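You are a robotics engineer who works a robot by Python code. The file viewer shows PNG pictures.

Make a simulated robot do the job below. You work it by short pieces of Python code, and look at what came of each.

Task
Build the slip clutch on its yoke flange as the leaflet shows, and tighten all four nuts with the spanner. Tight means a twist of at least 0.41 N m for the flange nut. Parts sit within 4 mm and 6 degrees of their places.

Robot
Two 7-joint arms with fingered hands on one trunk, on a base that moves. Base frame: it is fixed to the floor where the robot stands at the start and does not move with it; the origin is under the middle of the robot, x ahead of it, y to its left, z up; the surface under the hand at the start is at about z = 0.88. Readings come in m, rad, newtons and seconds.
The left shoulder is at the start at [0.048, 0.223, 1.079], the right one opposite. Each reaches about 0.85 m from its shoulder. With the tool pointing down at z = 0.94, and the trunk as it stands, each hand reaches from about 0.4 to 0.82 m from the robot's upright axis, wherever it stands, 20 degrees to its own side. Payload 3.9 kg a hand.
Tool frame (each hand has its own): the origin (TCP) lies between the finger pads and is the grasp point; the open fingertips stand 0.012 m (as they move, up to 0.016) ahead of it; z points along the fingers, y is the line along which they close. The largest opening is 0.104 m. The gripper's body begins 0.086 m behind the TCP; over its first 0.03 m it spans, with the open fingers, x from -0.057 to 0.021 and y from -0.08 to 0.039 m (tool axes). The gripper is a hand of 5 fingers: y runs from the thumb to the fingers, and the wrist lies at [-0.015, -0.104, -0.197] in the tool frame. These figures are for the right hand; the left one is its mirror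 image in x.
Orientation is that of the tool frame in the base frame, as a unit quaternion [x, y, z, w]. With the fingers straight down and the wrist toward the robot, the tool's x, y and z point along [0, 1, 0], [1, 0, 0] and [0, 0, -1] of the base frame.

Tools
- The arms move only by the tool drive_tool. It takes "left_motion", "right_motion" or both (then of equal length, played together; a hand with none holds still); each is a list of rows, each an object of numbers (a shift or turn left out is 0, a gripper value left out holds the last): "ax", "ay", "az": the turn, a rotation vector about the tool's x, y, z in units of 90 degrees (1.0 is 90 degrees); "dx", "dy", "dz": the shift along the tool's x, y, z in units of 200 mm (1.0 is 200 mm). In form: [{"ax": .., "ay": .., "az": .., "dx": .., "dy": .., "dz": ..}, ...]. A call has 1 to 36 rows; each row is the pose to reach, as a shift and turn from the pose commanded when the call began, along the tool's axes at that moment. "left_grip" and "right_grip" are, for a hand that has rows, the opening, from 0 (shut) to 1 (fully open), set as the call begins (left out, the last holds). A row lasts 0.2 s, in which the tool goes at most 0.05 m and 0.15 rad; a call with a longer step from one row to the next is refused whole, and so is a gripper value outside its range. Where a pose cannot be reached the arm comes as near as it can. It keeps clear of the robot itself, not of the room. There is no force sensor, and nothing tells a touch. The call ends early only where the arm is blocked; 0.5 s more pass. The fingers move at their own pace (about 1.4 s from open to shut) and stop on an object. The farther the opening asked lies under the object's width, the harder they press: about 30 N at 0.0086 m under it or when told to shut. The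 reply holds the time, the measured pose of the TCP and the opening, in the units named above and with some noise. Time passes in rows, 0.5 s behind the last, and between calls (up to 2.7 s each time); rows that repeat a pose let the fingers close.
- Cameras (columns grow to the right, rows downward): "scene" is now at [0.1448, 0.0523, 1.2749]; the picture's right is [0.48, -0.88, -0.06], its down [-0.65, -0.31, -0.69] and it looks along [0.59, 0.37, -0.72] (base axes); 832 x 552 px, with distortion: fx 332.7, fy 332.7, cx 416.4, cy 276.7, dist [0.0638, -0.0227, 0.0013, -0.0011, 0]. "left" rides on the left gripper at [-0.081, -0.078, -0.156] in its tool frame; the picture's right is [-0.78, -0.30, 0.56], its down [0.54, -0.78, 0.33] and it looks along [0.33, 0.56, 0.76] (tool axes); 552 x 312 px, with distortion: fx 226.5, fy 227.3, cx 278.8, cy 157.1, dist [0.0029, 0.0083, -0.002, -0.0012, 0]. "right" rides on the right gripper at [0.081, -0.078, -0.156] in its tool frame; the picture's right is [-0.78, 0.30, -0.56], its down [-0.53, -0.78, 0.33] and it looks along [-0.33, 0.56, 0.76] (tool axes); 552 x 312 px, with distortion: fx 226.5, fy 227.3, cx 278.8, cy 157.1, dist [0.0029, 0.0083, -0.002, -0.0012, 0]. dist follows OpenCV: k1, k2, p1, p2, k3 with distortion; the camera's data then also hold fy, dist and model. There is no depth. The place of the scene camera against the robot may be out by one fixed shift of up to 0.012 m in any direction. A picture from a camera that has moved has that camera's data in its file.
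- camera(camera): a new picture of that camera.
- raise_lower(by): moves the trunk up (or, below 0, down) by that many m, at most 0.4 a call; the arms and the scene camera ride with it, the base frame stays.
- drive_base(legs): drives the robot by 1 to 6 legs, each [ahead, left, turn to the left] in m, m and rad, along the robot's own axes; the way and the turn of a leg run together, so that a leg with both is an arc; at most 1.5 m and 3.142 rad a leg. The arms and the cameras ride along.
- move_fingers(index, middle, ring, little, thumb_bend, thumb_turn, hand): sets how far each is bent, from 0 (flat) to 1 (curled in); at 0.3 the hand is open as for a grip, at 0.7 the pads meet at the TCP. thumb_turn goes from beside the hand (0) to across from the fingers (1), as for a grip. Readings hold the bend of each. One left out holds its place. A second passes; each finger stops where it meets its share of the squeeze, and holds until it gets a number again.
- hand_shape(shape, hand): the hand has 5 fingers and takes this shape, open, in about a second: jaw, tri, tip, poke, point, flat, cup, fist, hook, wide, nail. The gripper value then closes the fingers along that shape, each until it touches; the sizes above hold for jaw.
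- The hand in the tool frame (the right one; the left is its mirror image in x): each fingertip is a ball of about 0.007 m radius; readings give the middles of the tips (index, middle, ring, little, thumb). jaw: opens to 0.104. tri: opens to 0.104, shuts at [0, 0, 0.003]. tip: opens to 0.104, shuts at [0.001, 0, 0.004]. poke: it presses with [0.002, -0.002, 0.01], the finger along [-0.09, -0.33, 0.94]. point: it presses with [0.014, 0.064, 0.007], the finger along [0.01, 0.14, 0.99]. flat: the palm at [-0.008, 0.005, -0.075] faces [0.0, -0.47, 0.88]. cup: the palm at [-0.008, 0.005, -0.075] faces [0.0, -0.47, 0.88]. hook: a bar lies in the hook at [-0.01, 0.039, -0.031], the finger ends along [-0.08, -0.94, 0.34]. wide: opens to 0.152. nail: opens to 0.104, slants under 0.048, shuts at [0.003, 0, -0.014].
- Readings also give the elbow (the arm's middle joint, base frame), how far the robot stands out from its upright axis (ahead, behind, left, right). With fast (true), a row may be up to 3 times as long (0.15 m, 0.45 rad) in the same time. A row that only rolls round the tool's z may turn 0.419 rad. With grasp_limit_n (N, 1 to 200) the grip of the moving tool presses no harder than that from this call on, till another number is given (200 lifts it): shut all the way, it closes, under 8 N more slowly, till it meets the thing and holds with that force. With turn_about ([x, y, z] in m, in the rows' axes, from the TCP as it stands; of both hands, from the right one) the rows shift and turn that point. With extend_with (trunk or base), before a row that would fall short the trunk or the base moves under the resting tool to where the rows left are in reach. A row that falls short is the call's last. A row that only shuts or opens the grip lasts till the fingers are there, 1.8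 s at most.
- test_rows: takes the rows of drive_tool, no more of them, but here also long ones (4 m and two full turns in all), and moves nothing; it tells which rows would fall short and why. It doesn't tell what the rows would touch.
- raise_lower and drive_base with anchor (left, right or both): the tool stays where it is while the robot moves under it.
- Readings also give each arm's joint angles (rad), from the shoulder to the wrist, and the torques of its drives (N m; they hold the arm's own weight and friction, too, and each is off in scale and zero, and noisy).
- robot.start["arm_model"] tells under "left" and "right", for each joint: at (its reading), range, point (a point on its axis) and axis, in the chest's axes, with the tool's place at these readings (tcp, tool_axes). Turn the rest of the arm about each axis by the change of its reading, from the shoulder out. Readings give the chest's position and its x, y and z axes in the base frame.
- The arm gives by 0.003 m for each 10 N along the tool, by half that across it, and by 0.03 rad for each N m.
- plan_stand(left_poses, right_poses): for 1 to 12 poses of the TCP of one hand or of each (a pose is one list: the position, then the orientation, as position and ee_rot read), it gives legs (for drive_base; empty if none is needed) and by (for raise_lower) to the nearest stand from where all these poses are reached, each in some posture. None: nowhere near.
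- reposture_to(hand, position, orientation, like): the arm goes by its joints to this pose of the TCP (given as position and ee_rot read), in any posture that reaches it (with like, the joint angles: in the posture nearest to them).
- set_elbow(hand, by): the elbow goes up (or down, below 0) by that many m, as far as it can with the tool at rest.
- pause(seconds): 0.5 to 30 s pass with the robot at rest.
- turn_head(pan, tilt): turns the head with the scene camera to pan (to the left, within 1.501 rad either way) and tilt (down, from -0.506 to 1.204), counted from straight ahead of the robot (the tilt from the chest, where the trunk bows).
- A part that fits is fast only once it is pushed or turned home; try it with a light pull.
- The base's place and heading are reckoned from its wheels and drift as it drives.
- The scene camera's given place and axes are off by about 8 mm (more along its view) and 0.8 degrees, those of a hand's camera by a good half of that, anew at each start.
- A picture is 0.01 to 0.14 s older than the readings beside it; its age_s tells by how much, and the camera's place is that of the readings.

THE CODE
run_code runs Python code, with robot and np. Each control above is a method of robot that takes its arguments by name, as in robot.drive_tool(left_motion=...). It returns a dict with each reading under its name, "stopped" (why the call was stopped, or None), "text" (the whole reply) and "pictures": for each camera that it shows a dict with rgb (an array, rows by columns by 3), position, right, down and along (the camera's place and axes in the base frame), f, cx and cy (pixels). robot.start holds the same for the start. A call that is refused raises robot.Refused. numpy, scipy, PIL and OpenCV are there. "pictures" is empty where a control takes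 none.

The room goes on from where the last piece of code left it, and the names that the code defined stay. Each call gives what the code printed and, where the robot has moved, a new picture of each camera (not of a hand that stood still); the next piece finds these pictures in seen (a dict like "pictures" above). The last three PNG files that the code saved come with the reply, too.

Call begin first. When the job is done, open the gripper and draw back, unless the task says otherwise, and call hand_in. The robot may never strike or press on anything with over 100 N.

Request:
begin()

```text
The code runs in /workdir/runs/start0.
t: 0.0
left_position: [0.3158, 0.4154, 1.2464]
left_ee_rot: [0.707, 0.707, 0.0, 0.001]
left_width: 0.1036
left_shape: jaw
left_bend: [0.3, 0.3, 0.3, 0.3, 0.3, 0.97]
left_fingertips: [[-0.0063, 0.0575, 0.0026], [0.011, 0.0583, 0.0041], [0.0272, 0.0602, -0.0007], [0.0431, 0.0574, -0.0189], [0.0, -0.0587, 0.0019]]
left_joint angles: [0.534, 2.098, 0.426, 1.677, 2.094, -1.646, 0.304]
left_joint torques: [2.68, 10.3, 4.31, -3.64, -0.23, 0.74, 0.04]
left_elbow: [-0.0032, 0.5025, 1.2453]
right_position: [0.3653, 0.0526, 1.1451]
right_ee_rot: [0.707, 0.707, 0.0, 0.0]
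right_width: 0.1037
right_shape: jaw
right_bend: [0.3, 0.3, 0.3, 0.3, 0.3, 0.97]
right_fingertips: [[0.0063, 0.0578, 0.0028], [-0.011, 0.0585, 0.0041], [-0.0278, 0.0587, -0.0001], [-0.0439, 0.0576, -0.0186], [0.0003, -0.059, 0.0015]]
right_joint angles: [2.192, 0.112, -1.141, 1.789, -1.642, 2.002, -1.513]
right_joint torques: [12.81, 1.93, 4.61, -3.38, -0.83, 0.1, -0.11]
right_elbow: [0.3335, -0.2404, 1.2415]
trunk travel left (down, up): [-0.2, 0.191]
robot x, y, heading: [0.0, -0.0002, 0.001]
stands out: [0.441, 0.415, 0.579, 0.305]
chest position: [0.0088, 0.0015, 1.0836]
chest axes: [[0.9913, -0.0003, -0.1315], [0.0, 1.0, -0.0021], [0.1315, 0.002, 0.9913]]
head pan, tilt: [0.504, 0.686]
at 0 s; pictures: scene, right, left
```

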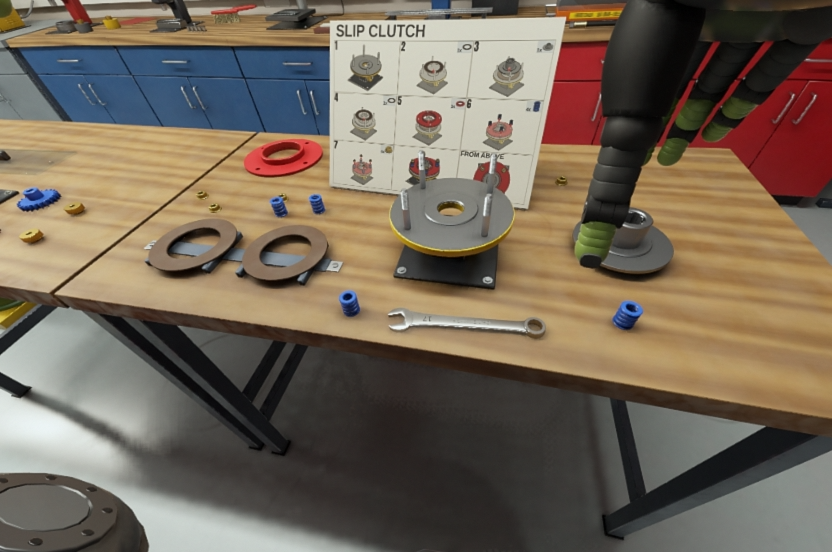

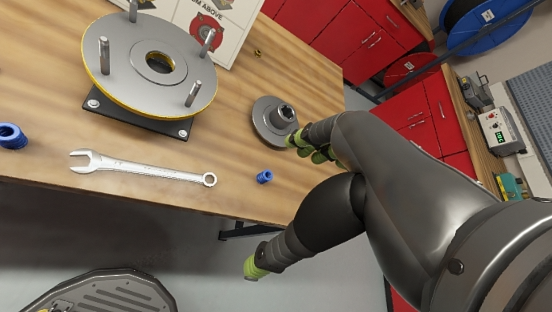

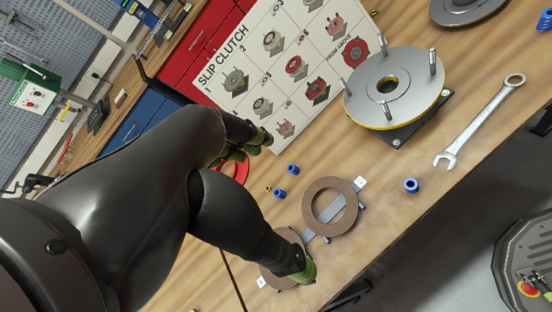

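```python
import numpy as np, cv2
from PIL import Image
print(robot.start.keys())
for k,v in robot.start['pictures'].items():
    print(k, {kk:(vv if kk!='rgb' else vv.shape) for kk,vv in v.items()})
print(robot.start['arm_model'])
im=robot.start['pictures']['scene']['rgb']
Image.fromarray(im[10:215,320:580]).resize((1300,1025),Image.LANCZOS).save('a.png')
Image.fromarray(im[120:350,130:700]).resize((1710,690),Image.LANCZOS).save('b.png')
```

```text
dict_keys(['stopped', 'text', 't', 'left_position', 'left_ee_rot', 'left_width', 'left_shape', 'left_bend', 'left_fingertips', 'left_joint angles', 'left_joint torques', 'left_elbow', 'right_position', 'right_ee_rot', 'right_width', 'right_shape', 'right_bend', 'right_fingertips', 'right_joint angles', 'right_joint torques', 'right_elbow', 'trunk travel left (down, up)', 'robot x, y, heading', 'stands out', 'chest position', 'chest axes', 'head pan, tilt', 'pictures', 'arm_model'])
scene {'position': array([0.1448, 0.0523, 1.2749]), 'right': array([ 0.479 , -0.8756, -0.0618]), 'down': array([-0.6519, -0.3077, -0.6931]), 'along': array([ 0.5879,  0.3723, -0.7182]), 'f': 332.7, 'cx': 416.4, 'cy': 276.7, 'fy': 332.7, 'dist': array([ 0.0638, -0.0227,  0.0013, -0.0011,  0.    ]), 'model': 'radial', 'age_s': 0.041, 'rgb': (552, 832, 3)}
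right {'position': array([0.2887, 0.1342, 1.3017]), 'right': array([ 0.2974, -0.7765,  0.5555]), 'down': array([-0.7765, -0.5353, -0.3326]), 'along': array([ 0.5556, -0.3324, -0.7621]), 'f': 226.5, 'cx': 278.8, 'cy': 157.1, 'fy': 227.3, 'dist': array([ 0.0029,  0.0083, -0.002 , -0.0012,  0.    ]), 'model': 'radial', 'age_s': 0.028, 'rgb': (312, 552, 3)}
left {'position': array([0.2383, 0.3361, 1.4011]), 'right': array([-0.2965, -0.777 , -0.5554]), 'down': array([-0.7764,  0.5347, -0.3335]), 'along': array([ 0.5561,  0.3323, -0.7618]), 'f': 226.5, 'cx': 278.8, 'cy': 157.1, 'fy': 227.3, 'dist': array([ 0.0029,  0.0083, -0.002 , -0.0012,  0.    ]), 'model': 'radial', 'age_s': 0.037, 'rgb': (312, 552, 3)}
{'left': {'at': [0.53355, 2.09736, 0.42638, 1.67779, 2.09352, -1.64532, 0.30386], 'range': [[-1.15192, 2.96706], [-0.40143, 2.56563], [-2.56563, 2.56563], [0.03491, 2.51327], [-2.86234, 2.86234], [-2.00713, 2.00713], [-3.00197, 3.00197]], 'point': [[0.0396, 0.1513, 0.0009], [0.0396, 0.2208, 0.001], [0.0144, 0.3057, 0.0437], [-0.0322, 0.4995, 0.1588], [0.0245, 0.4872, 0.2387], [0.1532, 0.4254, 0.3867], [0.1918, 0.4256, 0.3476]], 'axis': [[0.0003, -1.0, -0.002], [0.8609, -0.0008, 0.5087], [0.2559, -0.8635, -0.4345], [0.7564, 0.4588, -0.4662], [-0.6258, 0.3004, -0.7198], [-0.2129, -0.9536, -0.2129], [-0.7016, -0.0024, 0.7125]], 'slides': [False, False, False, False, False, False, False], 'tcp': [0.2827, 0.411, 0.2049], 'tool_axes': [[-0.0004, 1.0, 0.0031], [0.9913, 0.0, 0.1315], [0.1315, 0.0031, -0.9913]]}, 'right': {'at': [2.19196, 0.11222, -1.14162, 1.78931, -1.64166, 2.00137, -1.51337], 'range': [[-1.15192, 2.96706], [-0.40143, 2.56563], [-2.56563, 2.56563], [0.03491, 2.51327], [-2.86234, 2.86234], [-2.00713, 2.00713], [-3.00197, 3.00197]], 'point': [[0.0397, -0.1558, 0.0003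], [0.0397, -0.2253, 0.0001], [0.1191, -0.2364, 0.057], [0.3012, -0.2443, 0.1976], [0.2843, -0.1549, 0.2362], [0.2162, 0.0314, 0.2906], [0.2547, 0.0316, 0.2514]], 'axis': [[0.0003, -1.0, -0.002], [0.5822, 0.0018, -0.8131], [0.808, -0.113, 0.5783], [-0.5672, -0.4151, 0.7113], [-0.331, 0.9058, 0.2646], [-0.7121, -0.0558, -0.6999], [0.7008, 0.0037, -0.7133]], 'slides': [False, False, False, False, False, False, False], 'tcp': [0.3454, 0.0472, 0.1087], 'tool_axes': [[-0.0015, 1.0, 0.0038], [0.9915, 0.001, 0.1304], [0.1304, 0.0039, -0.9915]]}}
at 0 s; pictures: a.png, b.png
```

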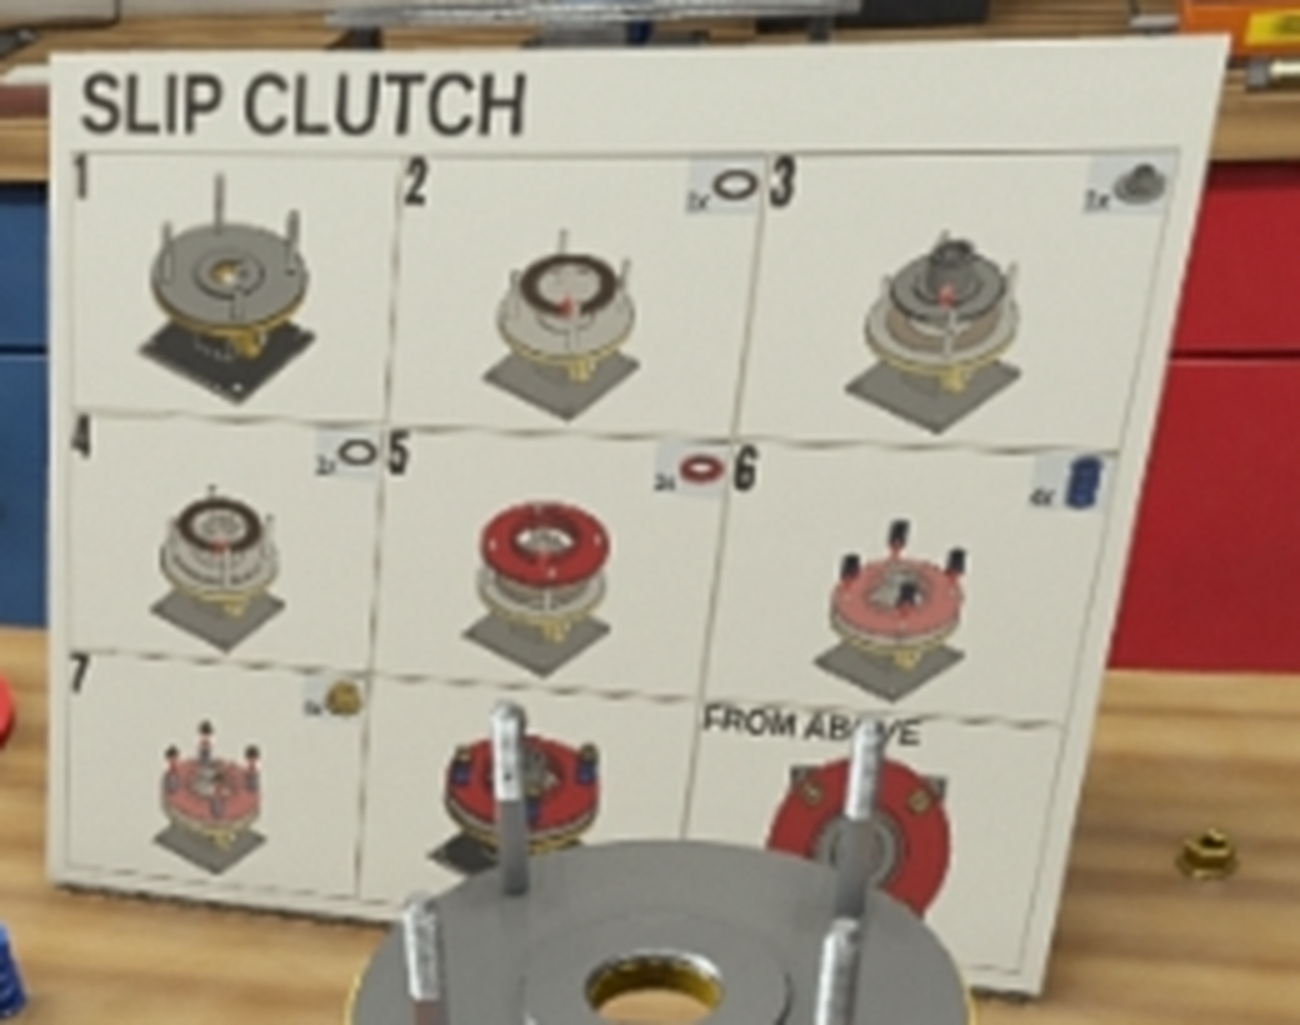

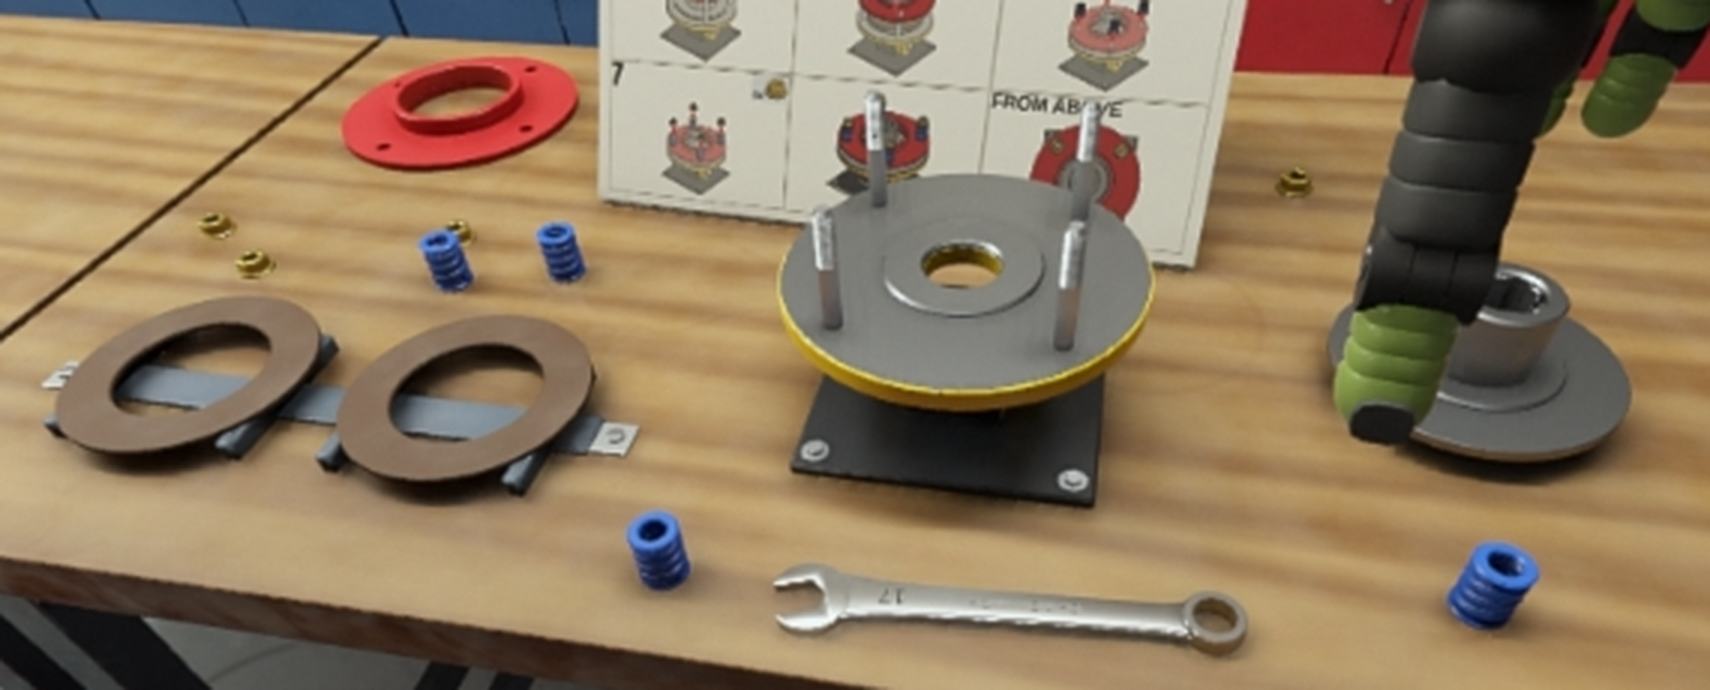

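```python
from scipy.spatial.transform import Rotation as Rot, Slerp
from scipy.optimize import least_squares
import pickle, time
np.set_printoptions(precision=4,suppress=True,linewidth=160)
def Kof(p): return np.array([[p['f'],0,p['cx']],[0,p['fy'],p['cy']],[0,0,1.]])
def Rof(p):
    R=np.array([p['right'],p['down'],p['along']]).T
    U,S,Vt=np.linalg.svd(R); return U@Vt
def ray(p,uv):
    n=cv2.undistortPoints(np.array([[uv]],float),Kof(p),np.array(p['dist']))[0,0]
    d=Rof(p)@np.array([n[0],n[1],1]); return d/np.linalg.norm(d)
def onz(p,uv,z):
    d=ray(p,uv); o=np.array(p['position']); return o+d*(z-o[2])/d[2]
def proj(p,P):
    P=np.atleast_2d(np.array(P,float)); Q=(P-p['position'])@Rof(p)
    return cv2.projectPoints(Q,np.zeros(3),np.zeros(3),Kof(p),np.array(p['dist']))[0][:,0]
def tri(lst):
    A=np.zeros((3,3));b=np.zeros(3)
    for p,uv in lst:
        d=ray(p,uv);M=np.eye(3)-np.outer(d,d);A+=M;b+=M@p['position']
    X=np.linalg.solve(A,b)
    return X,[np.round(proj(p,X)[0]-uv,1) for p,uv in lst]
S0=robot.start['pictures']; s=S0['scene']
pts={'edgeL':(60,300),'edgeR':(820,418),'ring1':(195,245),'ring2':(286,253),'red':(283,157),'hub':(625,248),'spr1':(350,312),'spr2':(625,324),'spr3':(281,214),'spr4':(318,211),'nut1':(202,195),'nut2':(215,208),'nut3':(283,197),'nut4':(561,181),'spO':(400,320),'spR':(535,327),'bL':(394,277),'bR':(495,289),'leafL':(331,187),'leafR':(529,209)}
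for k,v in pts.items(): print(k,onz(s,v,0.88))
print(tri([(s,(535,327)),(S0['right'],(209,179)),(S0['left'],(515,80))]))
print(tri([(s,(450,207)),(S0['right'],(160,61)),(S0['left'],(387,84))]))
print(tri([(s,(402,270)),(S0['right'],(93,103)),(S0['left'],(397,142))]))
```

```text
edgeL [0.1754 0.7566 0.88  ]
edgeR [ 0.4698 -0.2324  0.88  ]
ring1 [0.3624 0.6766 0.88  ]
ring2 [0.4191 0.5014 0.88  ]
red [0.7    0.7807 0.88  ]
hub [ 0.6761 -0.0272  0.88  ]
spr1 [0.3596 0.3127 0.88  ]
spr2 [ 0.5117 -0.0444  0.88  ]
spr3 [0.5067 0.5994 0.88  ]
spr4 [0.5475 0.535  0.88  ]
nut1 [0.4863 0.8194 0.88  ]
nut2 [0.4632 0.7474 0.88  ]
nut3 [0.5569 0.6426 0.88  ]
nut4 [0.8503 0.1129 0.88  ]
spO [0.38   0.2364 0.88  ]
spR [0.4535 0.0601 0.88  ]
bL [0.4515 0.2904 0.88  ]
bR [0.4973 0.1329 0.88  ]
leafL [0.634  0.5698 0.88  ]
leafR [0.7254 0.1448 0.88  ]
(array([0.4565, 0.0639, 0.8788]), [array([-2.4, -2.1]), array([2.4, 2.9]), array([-2.7,  1. ])])
(array([0.5506, 0.2383, 0.9706]), [array([-1.7, -0.5]), array([1.5, 2.2]), array([-0.6, -0.5])])
(array([0.4651, 0.2836, 0.8901]), [array([-0.9, -1.3]), array([1.2, 3.1]), array([-1.2, -0.4])])
at 0 s; pictures: none, as the robot has not moved
```

```python
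def save(p,name,box=None,scale=1):
    im=p['rgb'] if isinstance(p,dict) else p
    if box is not None: im=im[box[1]:box[3],box[0]:box[2]]
    if scale!=1: im=cv2.resize(im,None,fx=scale,fy=scale,interpolation=cv2.INTER_CUBIC)
    Image.fromarray(im).save(name)
r=robot.turn_head(pan=0.9,tilt=0.7); print(r['text']); 
p1=robot.camera(camera='scene')['pictures']['scene']; save(p1,'a.png')
r=robot.turn_head(pan=0.3,tilt=1.2)
p2=robot.camera(camera='scene')['pictures']['scene']; save(p2,'b.png')
r=robot.turn_head(pan=-0.3,tilt=0.7)
```

```text
t: 1.3
left_position: [0.3156, 0.4153, 1.2462]
left_ee_rot: [0.707, 0.707, 0.0, 0.001]
left_width: 0.1036
left_shape: jaw
left_bend: [0.3, 0.3, 0.3, 0.3, 0.3, 0.97]
left_fingertips: [[-0.0063, 0.0575, 0.0026], [0.011, 0.0583, 0.0041], [0.0272, 0.0602, -0.0007], [0.0431, 0.0574, -0.0189], [0.0, -0.0587, 0.0019]]
left_joint angles: [0.534, 2.096, 0.426, 1.677, 2.094, -1.646, 0.304]
left_joint torques: [2.34, 10.45, 4.22, -3.69, -0.24, 0.74, 0.05]
left_elbow: [-0.0032, 0.5025, 1.2453]
right_position: [0.3651, 0.0524, 1.1453]
right_ee_rot: [0.707, 0.707, -0.001, 0.0]
right_width: 0.1037
right_shape: jaw
right_bend: [0.3, 0.3, 0.3, 0.3, 0.3, 0.97]
right_fingertips: [[0.0063, 0.0578, 0.0028], [-0.011, 0.0585, 0.0041], [-0.0278, 0.0587, -0.0001], [-0.0439, 0.0576, -0.0186], [0.0003, -0.059, 0.0015]]
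right_joint angles: [2.192, 0.112, -1.141, 1.789, -1.641, 2.002, -1.515]
right_joint torques: [12.63, 2.02, 4.59, -3.33, -0.81, 0.08, -0.15]
right_elbow: [0.3335, -0.2404, 1.2415]
trunk travel left (down, up): [-0.2, 0.191]
robot x, y, heading: [0.0, -0.0002, 0.001]
stands out: [0.441, 0.415, 0.579, 0.305]
chest position: [0.0088, 0.0015, 1.0836]
chest axes: [[0.9913, -0.0003, -0.1315], [0.0, 1.0, -0.0021], [0.1315, 0.0021, 0.9913]]
head pan, tilt: [0.902, 0.7]
at 4 s; pictures: scene, a.png, b.png
```

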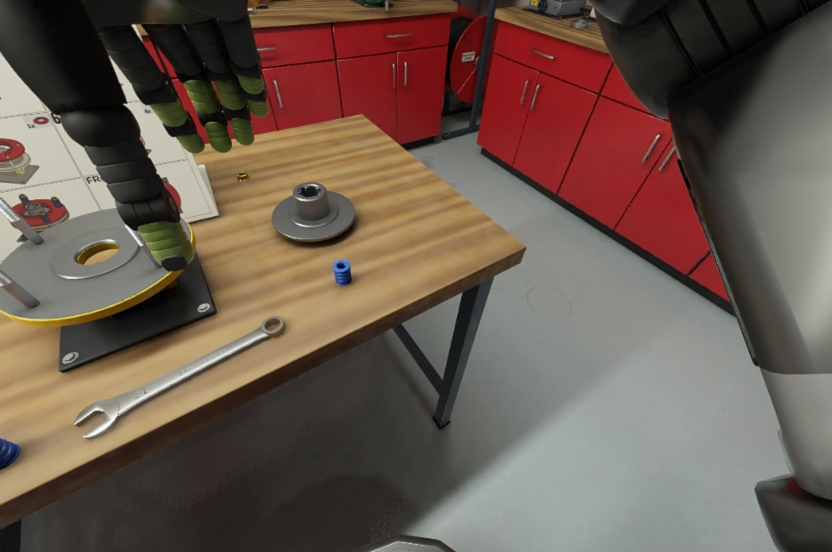

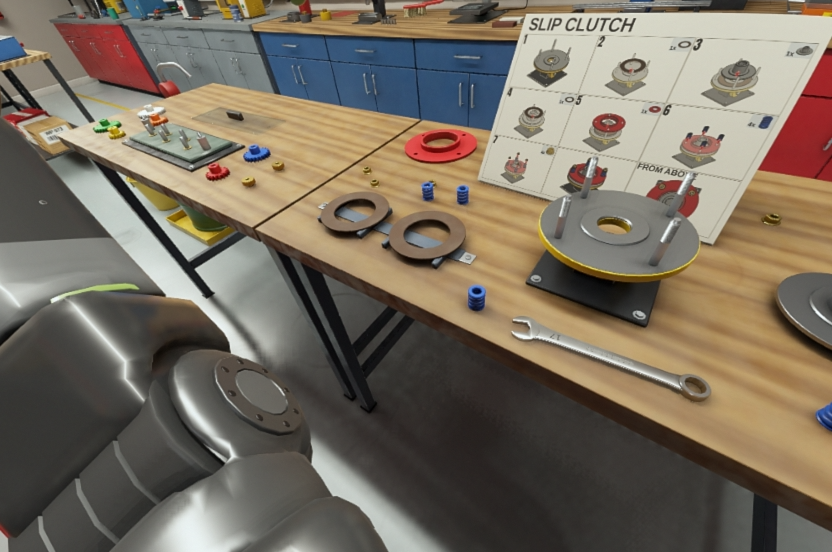

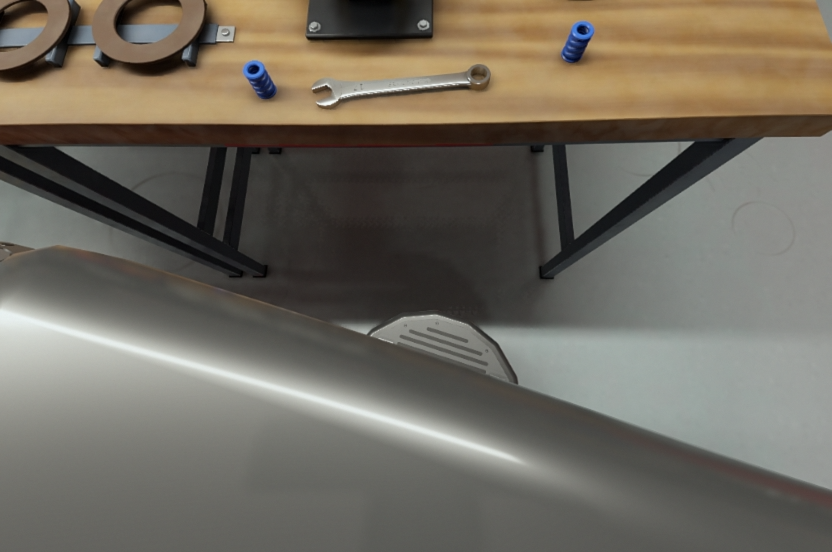

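```python
for k,uv,z in [('legL',(262,275),0),('legR',(547,277),0),('basefront',(440,311),0.25),('basefront',(440,311),0.1),('e1',(5,124),.88),('e2',(420,117),.88),('e3',(826,110),.88)]:
    print(k,onz(p2,uv,z))
lib='''
import numpy as np, cv2, pickle, time
from PIL import Image
from scipy.spatial.transform import Rotation as Rot, Slerp
from scipy.optimize import least_squares
ST={}
CMD={}
def upd(r):
    for k,v in r.items():
        if k not in('pictures','text'): ST[k]=v
    return r
def pose(h):
    return np.array(ST[h+'_position']),Rot.from_quat(ST[h+'_ee_rot']).as_matrix()
Rdown=np.array([[0,1,0],[1,0,0],[0,0,-1.]]).T
def Rz(a): return Rot.from_euler('z',a,degrees=True).as_matrix()
def Rx(a): return Rot.from_euler('x',a,degrees=True).as_matrix()
def Ry(a): return Rot.from_euler('y',a,degrees=True).as_matrix()
def D(yaw,tx=0,ty=0): return Rz(yaw)@Rdown@Rx(tx)@Ry(ty)
def yawof(R): return np.degrees(np.arctan2(R[1,1],R[0,1]))
def rowof(p0,R0,p,R):
    d=R0.T@(np.array(p)-p0)/0.2; a=Rot.from_matrix(R0.T@R).as_rotvec()/(np.pi/2)
    return dict(dx=float(d[0]),dy=float(d[1]),dz=float(d[2]),ax=float(a[0]),ay=float(a[1]),az=float(a[2]))
def interp(p0,R0,p1,R1,step=0.04,astep=0.13,n=None):
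    rv=Rot.from_matrix(R0.T@R1).as_rotvec()
    if n is None: n=int(max(1,np.ceil(np.linalg.norm(np.array(p1)-p0)/step),np.ceil(np.linalg.norm(rv)/astep)))
    return [(p0+(np.array(p1)-p0)*i/n,R0@Rot.from_rotvec(rv*i/n).as_matrix()) for i in range(1,n+1)]
'''
open('lib0.py','w').write(lib); exec(lib)
upd(r)
print(robot.test_rows(right_motion=[dict(dz=0.5)]))
```

```text
legL [0.229  0.7281 0.    ]
legR [ 0.5305 -0.3132  0.    ]
basefront [0.2546 0.0307 0.25  ]
basefront [0.2766 0.0321 0.1   ]
e1 [0.2335 0.6095 0.88  ]
e2 [0.3869 0.1156 0.88  ]
e3 [ 0.5145 -0.3326  0.88  ]
{'stopped': None, 'text': 'every row is in reach\nright fingertips at the last pose, as now bent (base frame): [[0.423, 0.057, 1.042], [0.424, 0.04, 1.041], [0.424, 0.023, 1.045], [0.422, 0.008, 1.064], [0.306, 0.051, 1.043]]', 'every row is in reach': '', 'right fingertips at the last pose, as now bent (base frame)': [[0.423, 0.057, 1.042], [0.424, 0.04, 1.041], [0.424, 0.023, 1.045], [0.422, 0.008, 1.064], [0.306, 0.051, 1.043]], 'pictures': {}}
at 4 s; pictures: scene
```

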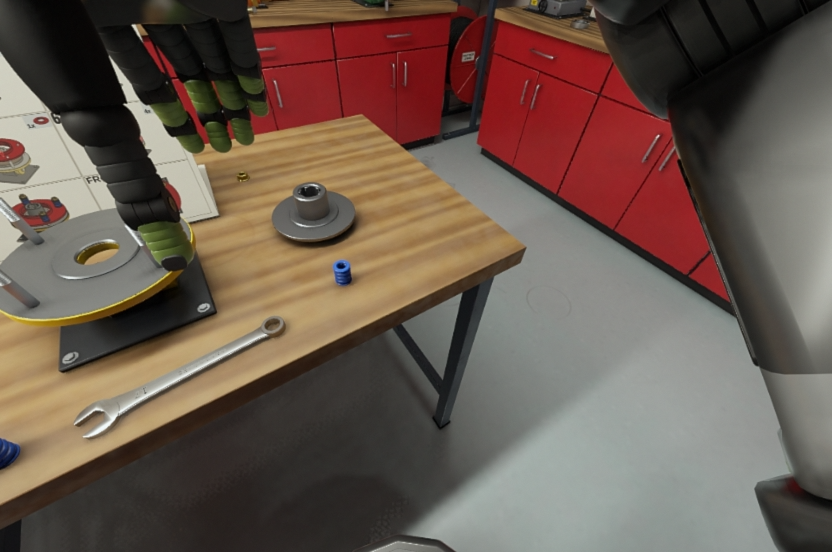

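```python
r=upd(robot.raise_lower(by=0.10)); print(r['text'])
r=upd(robot.drive_base(legs=[[0,0,0.29],[0.03,0.10,0]])); print(r['text'])
r=upd(robot.turn_head(pan=0.0,tilt=0.7))
```

```text
t: 5.9
left_position: [0.3158, 0.4152, 1.3448]
left_ee_rot: [0.708, 0.706, 0.001, -0.002]
left_width: 0.1036
left_shape: jaw
left_bend: [0.3, 0.3, 0.3, 0.3, 0.3, 0.97]
left_fingertips: [[-0.0063, 0.0575, 0.0026], [0.011, 0.0583, 0.0041], [0.0272, 0.0602, -0.0007], [0.0431, 0.0574, -0.0189], [0.0, -0.0587, 0.0019]]
left_joint angles: [0.333, 2.11, 0.45, 1.653, 2.075, -1.583, 0.293]
left_joint torques: [4.38, 11.34, 4.89, -4.1, -0.17, 0.64, 0.0]
left_elbow: [-0.0161, 0.5014, 1.3573]
right_position: [0.3651, 0.0518, 1.2426]
right_ee_rot: [0.707, 0.707, 0.0, -0.001]
right_width: 0.1037
right_shape: jaw
right_bend: [0.3, 0.3, 0.3, 0.3, 0.3, 0.97]
right_fingertips: [[0.0063, 0.0578, 0.0028], [-0.011, 0.0585, 0.0041], [-0.0278, 0.0587, -0.0001], [-0.0439, 0.0576, -0.0186], [0.0003, -0.059, 0.0015]]
right_joint angles: [2.142, 0.155, -1.267, 1.744, -1.628, 1.868, -1.578]
right_joint torques: [13.67, 1.45, 5.14, -3.78, -0.74, 0.15, -0.17]
right_elbow: [0.2966, -0.2554, 1.36]
trunk travel left (down, up): [-0.3, 0.091]
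robot x, y, heading: [0.0, -0.0002, 0.001]
stands out: [0.442, 0.368, 0.577, 0.311]
chest position: [-0.0203, 0.0015, 1.185]
chest axes: [[0.9995, -0.0001, -0.0318], [0.0, 1.0, -0.0021], [0.0318, 0.0021, 0.9995]]
head pan, tilt: [-0.298, 0.7]
t: 8.7
left_position: [0.1857, 0.5956, 1.3477]
left_ee_rot: [0.599, 0.801, 0.001, -0.001]
left_width: 0.1036
left_shape: jaw
left_bend: [0.3, 0.3, 0.3, 0.3, 0.3, 0.97]
left_fingertips: [[-0.0063, 0.0575, 0.0026], [0.011, 0.0583, 0.0041], [0.0272, 0.0602, -0.0007], [0.0431, 0.0574, -0.0189], [0.0, -0.0587, 0.0019]]
left_joint angles: [0.333, 2.112, 0.452, 1.653, 2.077, -1.581, 0.295]
left_joint torques: [3.24, 10.88, 4.71, -3.6, -0.17, 0.79, 0.06]
left_elbow: [-0.1556, 0.582, 1.3585]
right_position: [0.3349, 0.2604, 1.2464]
right_ee_rot: [0.598, 0.801, 0.001, -0.001]
right_width: 0.1037
right_shape: jaw
right_bend: [0.3, 0.3, 0.3, 0.3, 0.3, 0.97]
right_fingertips: [[0.0063, 0.0578, 0.0028], [-0.011, 0.0585, 0.0041], [-0.0278, 0.0587, -0.0001], [-0.0439, 0.0576, -0.0186], [0.0003, -0.059, 0.0015]]
right_joint angles: [2.142, 0.159, -1.265, 1.745, -1.627, 1.868, -1.578]
right_joint torques: [12.72, 2.12, 5.03, -3.32, -0.8, 0.01, -0.1]
right_elbow: [0.3579, -0.0554, 1.3574]
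trunk travel left (down, up): [-0.3, 0.091]
robot x, y, heading: [-0.0026, 0.1054, 0.289]
stands out: [0.441, 0.368, 0.577, 0.312]
chest position: [-0.021, 0.1047, 1.1855]
chest axes: [[0.9589, 0.2821, -0.0315], [-0.2823, 0.9593, -0.0022], [0.0296, 0.011, 0.9995]]
head pan, tilt: [-0.298, 0.7]
at 10 s; pictures: scene, right, left
```

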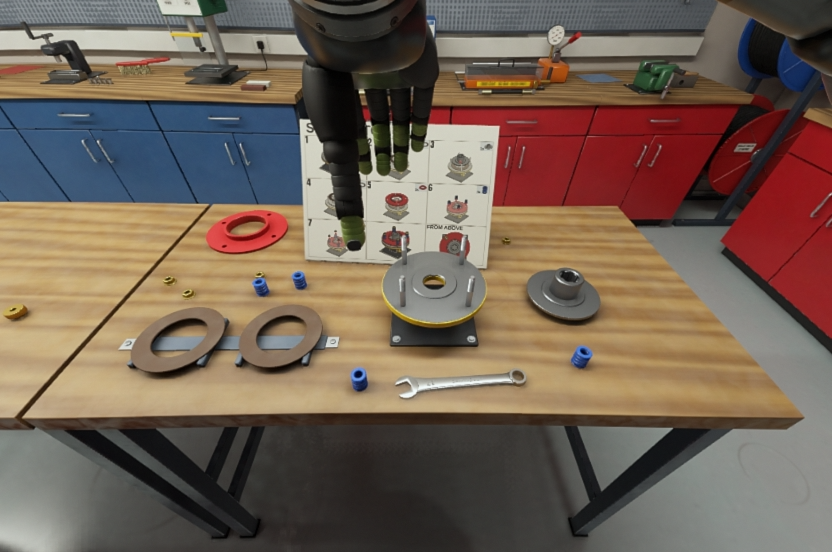

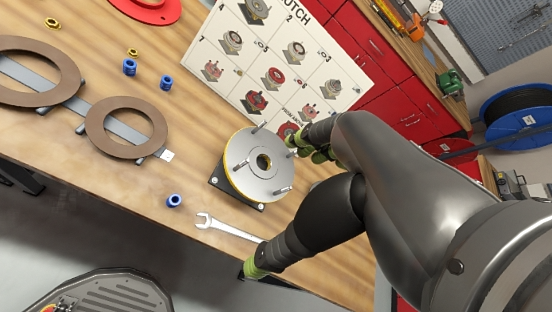

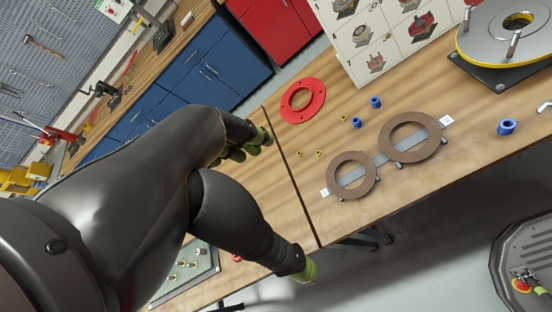

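```python
lib='''
HB=0.289
RW=Rot.from_euler('z',-HB).as_matrix()   # base->W
ST={}; LOG=[]; CMD={}
def cvtpic(p,name):
    q=dict(p)
    for k in('position','right','down','along'): q[k]=RW@np.array(p[k])
    q['name']=name; q['st']=dict(ST); return q
def upd(r):
    for k,v in r.items():
        if k not in('pictures','text'): ST[k]=v
    return r
def pose(h,st=None):
    st=st or ST
    return RW@np.array(st[h+'_position']),RW@Rot.from_quat(st[h+'_ee_rot']).as_matrix()
def shot(c):
    r=upd(robot.camera(camera=c)); p=cvtpic(r['pictures'][c],c); p['id']=len(LOG); LOG.append(p); return p
def toB(p,R): return [float(x) for x in RW.T@np.array(p)],[float(x) for x in Rot.from_matrix(RW.T@R).as_quat()]
def chest(st=None):
    st=st or ST
    return RW@np.array(st['chest position']),RW@np.array(st['chest axes']).T
AM=robot.start['arm_model']
def fk(h,q,ch=None,full=False):
    m=AM[h]; R=np.eye(3); t=np.zeros(3); pts=[];axs=[]
    for i in range(7):
        a=np.array(m['axis'][i]);a=a/np.linalg.norm(a);p=np.array(m['point'][i])
        pts.append(R@p+t); axs.append(R@a)
        Ri=Rot.from_rotvec(a*(q[i]-m['at'][i])).as_matrix()
        t=t+R@(p-Ri@p); R=R@Ri
    P=R@np.array(m['tcp'])+t; Rt=R@np.array(m['tool_axes']).T
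    c,C=ch or chest()
    if full: return c+C@P,C@Rt,[c+C@x for x in pts],[C@x for x in axs]
    return c+C@P,C@Rt
def ik(h,p,R,q0,ch=None,margin=0.03,iters=60):
    rg=np.array(AM[h]['range']); lo=rg[:,0]+margin; hi=rg[:,1]-margin
    q=np.clip(np.array(q0,float),lo,hi); ch=ch or chest()
    for it in range(iters):
        P,Rt,pts,axs=fk(h,q,ch,True)
        e=np.r_[p-P,0.3*Rot.from_matrix(R@Rt.T).as_rotvec()]
        if np.linalg.norm(e)<3e-4: break
        J=np.array([np.r_[np.cross(a,P-x),0.3*a] for a,x in zip(axs,pts)]).T
        free=np.ones(7,bool)
        for k in range(3):
            Jf=J*free
            dq=Jf.T@np.linalg.solve(Jf@Jf.T+1e-4*np.eye(6),e)
            bad=((q<=lo+1e-6)&(dq<0))|((q>=hi-1e-6)&(dq>0))
            if not bad.any(): break
            free&=~bad
        s=np.abs(dq).max()
        if s>0.3: dq*=0.3/s
        q=np.clip(q+dq,lo,hi)
    return q,np.linalg.norm(e)
def show(h):
    p,R=pose(h); print(h,'p',p,'yaw %.1f'%yawof(R),'z',R[:,2],'w',ST[h+'_width'],'q',np.array(ST[h+'_joint angles']).round(2),'elb',(RW@ST[h+'_elbow']).round(3))
def run(h,poses,grip=None,base=None,**kw):
    # play list of W poses; base = commanded pose at start
    p0,R0=base if base is not None else CMD.get(h,pose(h))
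    r=None
    for i in range(0,len(poses),36):
        ch=poses[i:i+36]
        a={h+'_motion':[rowof(p0,R0,p,R) for p,R in ch]}
        if grip is not None: a[h+'_grip']=float(grip)
        r=upd(robot.drive_tool(**a,**kw)); p0,R0=ch[-1]; CMD[h]=(np.array(p0),R0)
        if r['stopped'] or 'short' in r['text']:
            print('STOP',r['stopped'],[l for l in r['text'].split(chr(10)) if 'short' in l or 'block' in l]); CMD[h]=pose(h); r['bad']=True; return r
    return r
def go(h,p=None,R=None,grip=None,step=0.04,astep=0.13,hold=0,**kw):
    p0,R0=CMD.get(h,pose(h))
    p=p0 if p is None else np.array(p,float); R=R0 if R is None else R
    ps=interp(p0,R0,p,R,step,astep); ps+= [ps[-1]]*hold
    return run(h,ps,grip,**kw)
def rel(h,d,**kw):
    p0,R0=CMD.get(h,pose(h)); return go(h,p0+np.array(d),R0,**kw)
def sync(h=None):
    for x in ([h] if h else ['left','right']): CMD[x]=pose(x)
def test(h,poses):
    p0,R0=CMD.get(h,pose(h))
    return robot.test_rows(**{h+'_motion':[rowof(p0,R0,p,R) for p,R in poses]})['text']
def err(h):
    p,R=pose(h);p0,R0=CMD[h]; return (p-p0)*1000,np.degrees(Rot.from_matrix(R@R0.T).as_rotvec())
'''
open('lib1.py','w').write(lib); exec(lib)
upd(r); sync()
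for h in('left','right'):
    show(h); P,R=fk(h,ST[h+'_joint angles']); print(P-pose(h)[0],np.degrees(Rot.from_matrix(R@pose(h)[1].T).as_rotvec()))
print(chest())
s=shot('scene')
pts={'ring1':(180,340,.895),'ring2':(281,336,.895),'red':(247,232,.885),'hub':(563,295,.89),'spr1':(360,386,.88),'spr2':(579,363,.88),'spr3':(263,292,.88),'spr4':(300,285,.88),'nut1':(169,281,.883),'nut2':(188,294,.883),'nut3':(260,275,.883),'nut4':(507,241,.883),'spO':(404,388,.883),'spR':(517,377,.883),'flange':(434,281,.97),'leafL':(305,259,.88),'leafR':(487,268,.88)}
for k,v in pts.items(): print(k,onz(s,v[:2],v[2]))
# yaw range at flange for each hand
for h in('left','right'):
  for P in [(0.595,0.07,1.03),(0.55,0.12,1.03),(0.55,0.02,1.03),(0.64,0.02,1.03),(0.64,0.12,1.03)]:
    q0,e=ik(h,np.array(P),D(-40 if h=='left' else 40),ST[h+'_joint angles'],iters=200)
    res=[]
    for sg in(-1,1):
        q=q0;y=-40 if h=='left' else 40
        while abs(y)<300:
            q2,e=ik(h,np.array(P),D(y+sg*10),q)
            if e>1e-3:break
            q=q2;y+=sg*10
        res.append(y)
    print(h,P,res,q0.round(2))
```

```text
left p [0.3476 0.5184 1.3474] yaw -0.1 z [ 0.0004  0.0028 -1.    ] w 0.1036 q [ 0.33  2.11  0.45  1.65  2.08 -1.58  0.29] elb [0.016 0.603 1.358]
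[-0.0005 -0.0019  0.0007] [ 0.0972 -0.0443 -0.0778]
right p [0.3951 0.1547 1.2463] yaw -0.0 z [ 0.0004  0.0028 -1.    ] w 0.1037 q [ 2.14  0.16 -1.26  1.74 -1.63  1.87 -1.58] elb [ 0.325 -0.153  1.359]
[ 0.     -0.0019 -0.0011] [0.097  0.0657 0.0126]
(array([0.0096, 0.106 , 1.1855]), array([[ 0.9995,  0.0028,  0.0315],
       [-0.0029,  1.    ,  0.002 ],
       [-0.0314, -0.0021,  0.9995]]))
ring1 [0.5192 0.5256 0.895 ]
ring2 [0.5255 0.3513 0.895 ]
red [0.8738 0.5439 0.885 ]
hub [ 0.6356 -0.204   0.89  ]
spr1 [0.4325 0.1975 0.88  ]
spr2 [ 0.4777 -0.1818  0.88  ]
spr3 [0.6556 0.432  0.88  ]
spr4 [0.6772 0.3595 0.88  ]
nut1 [0.688  0.6408 0.883 ]
nut2 [0.6476 0.5811 0.883 ]
nut3 [0.7072 0.455  0.883 ]
nut4 [ 0.838  -0.1305  0.883 ]
spO [0.4267 0.1242 0.883 ]
spR [ 0.4473 -0.0663  0.883 ]
flange [0.592  0.0708 0.97  ]
leafL [0.7683 0.3709 0.88  ]
leafR [ 0.7346 -0.0632  0.88  ]
left (0.595, 0.07, 1.03) [-40, -40] [-1.12  2.54  1.15  1.79  1.49 -0.62  0.61]
left (0.55, 0.12, 1.03) [-40, -40] [-1.12  2.54  1.16  1.82  1.49 -0.71  0.62]
left (0.55, 0.02, 1.03) [-40, -40] [-1.12  2.54  1.2   1.92  1.36 -0.64  0.81]
left (0.64, 0.02, 1.03) [-40, -40] [-1.12  2.54  1.15  1.76  1.48 -0.54  0.61]
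left (0.64, 0.12, 1.03) [-40, -40] [-1.12  2.54  1.1   1.64  1.66 -0.59  0.38]
right (0.595, 0.07, 1.03) [-100, 40] [ 1.59  0.47 -1.43  1.49 -1.8   1.1  -2.79]
right (0.55, 0.12, 1.03) [-100, 50] [ 1.61  0.41 -1.45  1.63 -1.89  1.14 -2.57]
right (0.55, 0.02, 1.03) [-130, 40] [ 1.58  0.68 -1.4   1.74 -1.8   1.12 -2.74]
right (0.64, 0.02, 1.03) [-90, 40] [ 1.73  0.51 -1.65  1.33 -1.57  0.94 -2.97]
right (0.64, 0.12, 1.03) [-60, 40] [ 1.6   0.25 -1.43  1.17 -1.77  1.07 -2.9 ]
at 10 s; pictures: none, as the robot has not moved
```

```python
rng=np.random.default_rng(0)
def sols(h,p,R,n=25,ch=None):
    rg=np.array(AM[h]['range']); out=[]
    for i in range(n):
        q,e=ik(h,np.array(p),R,rng.uniform(rg[:,0],rg[:,1])*0.8,ch,iters=80)
        if e<1e-3: out.append(q)
    return out
def yrange(h,P,q0,y0,ch=None):
    res=[]
    for sg in(-1,1):
        q=q0;y=y0
        while abs(y-y0)<300:
            q2,e=ik(h,np.array(P),D(y+sg*10),q,ch,iters=25)
            if e>1e-3 or np.abs(q2-q).max()>0.6:break
            q=q2;y+=sg*10
        res.append(y)
    return res
t0=time.time()
for h,y0 in(('left',-20),('right',20)):
    P=(0.595,0.07,1.03)
    for q in sols(h,P,D(y0),n=24):
        _,_,pts,_=fk(h,q,None,True)
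        print(h,q.round(2),'elb',pts[3].round(2),yrange(h,P,q,y0))
print(time.time()-t0)
```

```text
left [ 0.95 -0.36 -0.24  1.45 -0.07 -1.77  0.04] elb [0.3  0.21 1.02] [-110, 30]
left [ 1.51  0.24 -1.31  1.45 -2.16  1.35 -2.31] elb [0.37 0.39 1.16] [-50, 70]
left [ 2.31 -0.07 -2.54  1.45  2.02 -0.44  0.91] elb [0.31 0.29 1.38] [-110, 40]
left [ 1.35  0.18 -1.07  1.45  0.8  -1.5   0.72] elb [0.37 0.37 1.11] [-110, 70]
left [ 2.3  -0.06 -2.53  1.45 -1.13  0.45 -2.23] elb [0.31 0.29 1.38] [-50, 40]
left [ 0.95 -0.37 -0.22  1.45 -0.08 -1.77  0.03] elb [0.3  0.2  1.02] [-110, 30]
left [ 2.26 -0.   -2.45  1.45  1.88 -0.52  0.98] elb [0.32 0.31 1.37] [-110, 40]
left [ 2.17  0.09 -2.29  1.45 -1.45  0.65 -2.11] elb [0.33 0.34 1.35] [-50, 70]
left [ 0.95 -0.36 -0.23  1.45 -0.07 -1.77  0.04] elb [0.3  0.21 1.02] [-110, 30]
left [ 1.18  0.05 -0.79  1.45  0.56 -1.64  0.54] elb [0.35 0.33 1.06] [-110, 70]
right [ 1.57  0.43 -1.39  1.56  1.09 -1.27  0.8 ] elb [ 0.35 -0.24  1.18] [-100, 120]
right [ 1.46  0.41 -1.23  1.56  0.99 -1.37  0.74] elb [ 0.35 -0.23  1.15] [-100, 120]
right [ 1.23  0.29 -0.89  1.56  0.76 -1.57  0.58] elb [ 0.35 -0.2   1.08] [-100, 120]
right [ 1.45  0.4  -1.21  1.56  0.98 -1.38  0.74] elb [ 0.35 -0.23  1.14] [-100, 120]
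right [ 0.99 -0.03 -0.42  1.56  0.31 -1.79  0.21] elb [ 0.33 -0.1   1.01] [-30, 120]
right [ 2.11  0.32 -2.18  1.56  1.53 -0.73  0.97] elb [ 0.33 -0.21  1.33] [-100, 120]
right [ 2.3   0.14 -2.5   1.56 -1.3   0.46 -2.23] elb [ 0.31 -0.15  1.38] [-90, 40]
right [ 2.29  0.16 -2.48  1.56 -1.33  0.48 -2.21] elb [ 0.31 -0.16  1.38] [-90, 40]
right [ 2.29  0.15 -2.48  1.56  1.82 -0.47  0.93] elb [ 0.31 -0.16  1.38] [-90, 120]
right [ 1.74  0.44 -1.63  1.56  1.21 -1.12  0.88] elb [ 0.35 -0.24  1.23] [-100, 120]
4.3289406299591064
at 10 s; pictures: none, as the robot has not moved
```

```python
QN=np.array([1.4,0.4,-1.15,1.56,0.95,-1.4,0.72])
def repo(h,p,R,like=None):
    q,e=ik(h,np.array(p),R,QN if like is None else like,iters=200); print('ik',q.round(2),e)
    a,b=toB(p,R)
    r=upd(robot.reposture_to(hand=h,position=a,orientation=b,like=[float(x) for x in q])); print(r['stopped']); sync(h); show(h); return r
try:
    repo('right',(0.52,-0.12,1.17),D(10))
except Exception as e: print(e)
try:
    repo('left',(0.52,0.36,1.17),D(-10))
except Exception as e: print(e)
```

```text
ik [ 1.57  0.84 -0.92  1.84  1.26 -1.71  0.68] 1.1396668063627272e-06
None
right p [ 0.5195 -0.12    1.169 ] yaw 10.1 z [-0.0012  0.0043 -1.    ] w 0.1035 q [ 1.62  0.87 -1.    1.84  1.29 -1.66  0.7 ] elb [ 0.271 -0.364  1.205]
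ik [ 1.55  0.94 -0.9   1.83  1.29 -1.67  0.6 ] 3.0566476796240273e-06
None
left p [0.5209 0.36   1.1699] yaw -10.2 z [-0.0041 -0.0048 -1.    ] w 0.1036 q [ 1.66  0.97 -1.04  1.83  1.35 -1.61  0.62] elb [0.25  0.585 1.205]
at 19 s; pictures: scene, right, left
```

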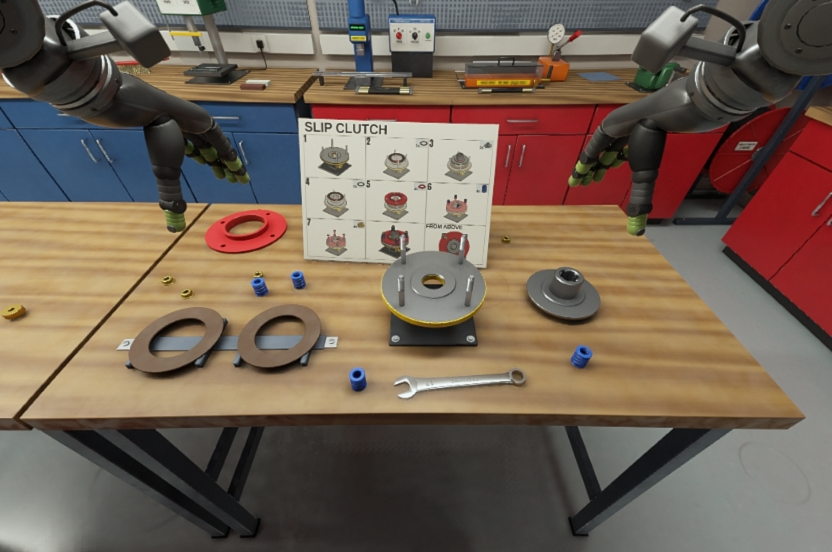

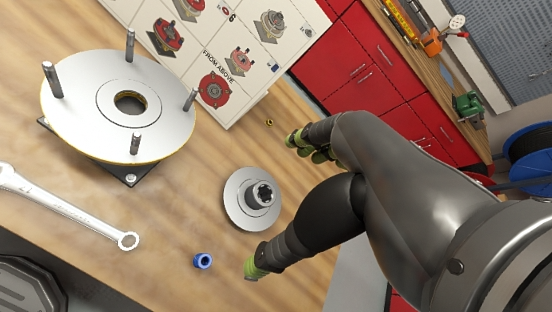

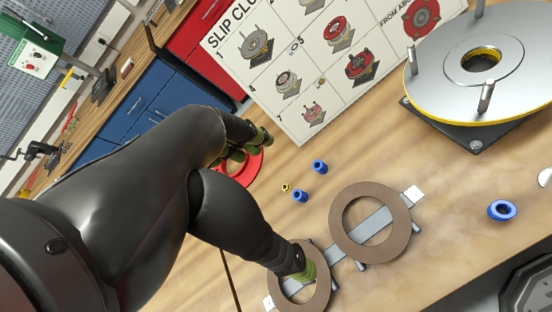

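```python
CAL={'left':[],'right':[],'scene':[]}
CAL['scene'].append(shot('scene'))
PL=[((0.52,0.36,1.17),D(-10)),((0.58,0.30,1.12),D(10)),((0.56,0.30,1.10),D(30,-15,0)),((0.50,0.42,1.10),D(40)),((0.50,0.52,1.10),D(0)),((0.52,0.42,1.08),D(-30)),((0.52,0.22,1.13),D(-45)),((0.48,0.18,1.14),D(-10,-20,0)),((0.50,0.2,1.15),D(10,0,-20)),((0.55,0.25,1.15),D(-10,15,10))]
for P,R in PL:
    r=go('left',P,R)
    if r.get('bad'): break
    p=shot('left'); CAL['left'].append(p); print(p['id'],err('left'))
def grid(ps,nc=3,name='a.png'):
    ims=[p['rgb'] if isinstance(p,dict) else p for p in ps]
    while len(ims)%nc: ims.append(np.zeros_like(ims[0]))
    Image.fromarray(np.vstack([np.hstack(ims[i:i+nc]) for i in range(0,len(ims),nc)])).save(name)
grid(CAL['left'][1:])
go('left',(0.50,0.42,1.17),D(-10)); show('left')
```

```text
2 (array([-1.6458,  0.2104,  0.    ]), array([ 0.1807, -0.2923,  0.4123]))
3 (array([-0.5393, -0.9405,  0.8   ]), array([ 0.1432, -0.3328,  0.2565]))
4 (array([-0.14  ,  0.5055,  0.1   ]), array([ 0.0893, -0.2076,  0.2003]))
5 (array([-3.1906,  0.0314,  1.1   ]), array([ 0.0658, -0.3173,  0.0869]))
6 (array([-2.1131, -0.5529,  3.4   ]), array([ 0.1137, -0.3439,  0.0225]))
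7 (array([-1.2764,  0.4013,  1.8   ]), array([-0.0216, -0.2553,  0.2064]))
8 (array([ 0.001 ,  0.1319, -0.6   ]), array([ 0.3066, -0.2769,  0.2904]))
9 (array([ 1.1456, -0.3743, -1.1   ]), array([ 0.0983, -0.3433,  0.3855]))
10 (array([ 0.4645, -0.6627,  0.2   ]), array([0.2504, 0.0478, 0.1574]))
11 (array([ 0.1205, -0.8485, -1.    ]), array([ 0.4677, -0.0993,  0.1968]))
left p [0.4986 0.4222 1.1703] yaw -9.7 z [-0.0004  0.0045 -1.    ] w 0.1036 q [ 1.8   1.17 -1.22  1.85  1.47 -1.5   0.51] elb [0.193 0.623 1.225]
at 38 s; pictures: scene, left, a.png
```

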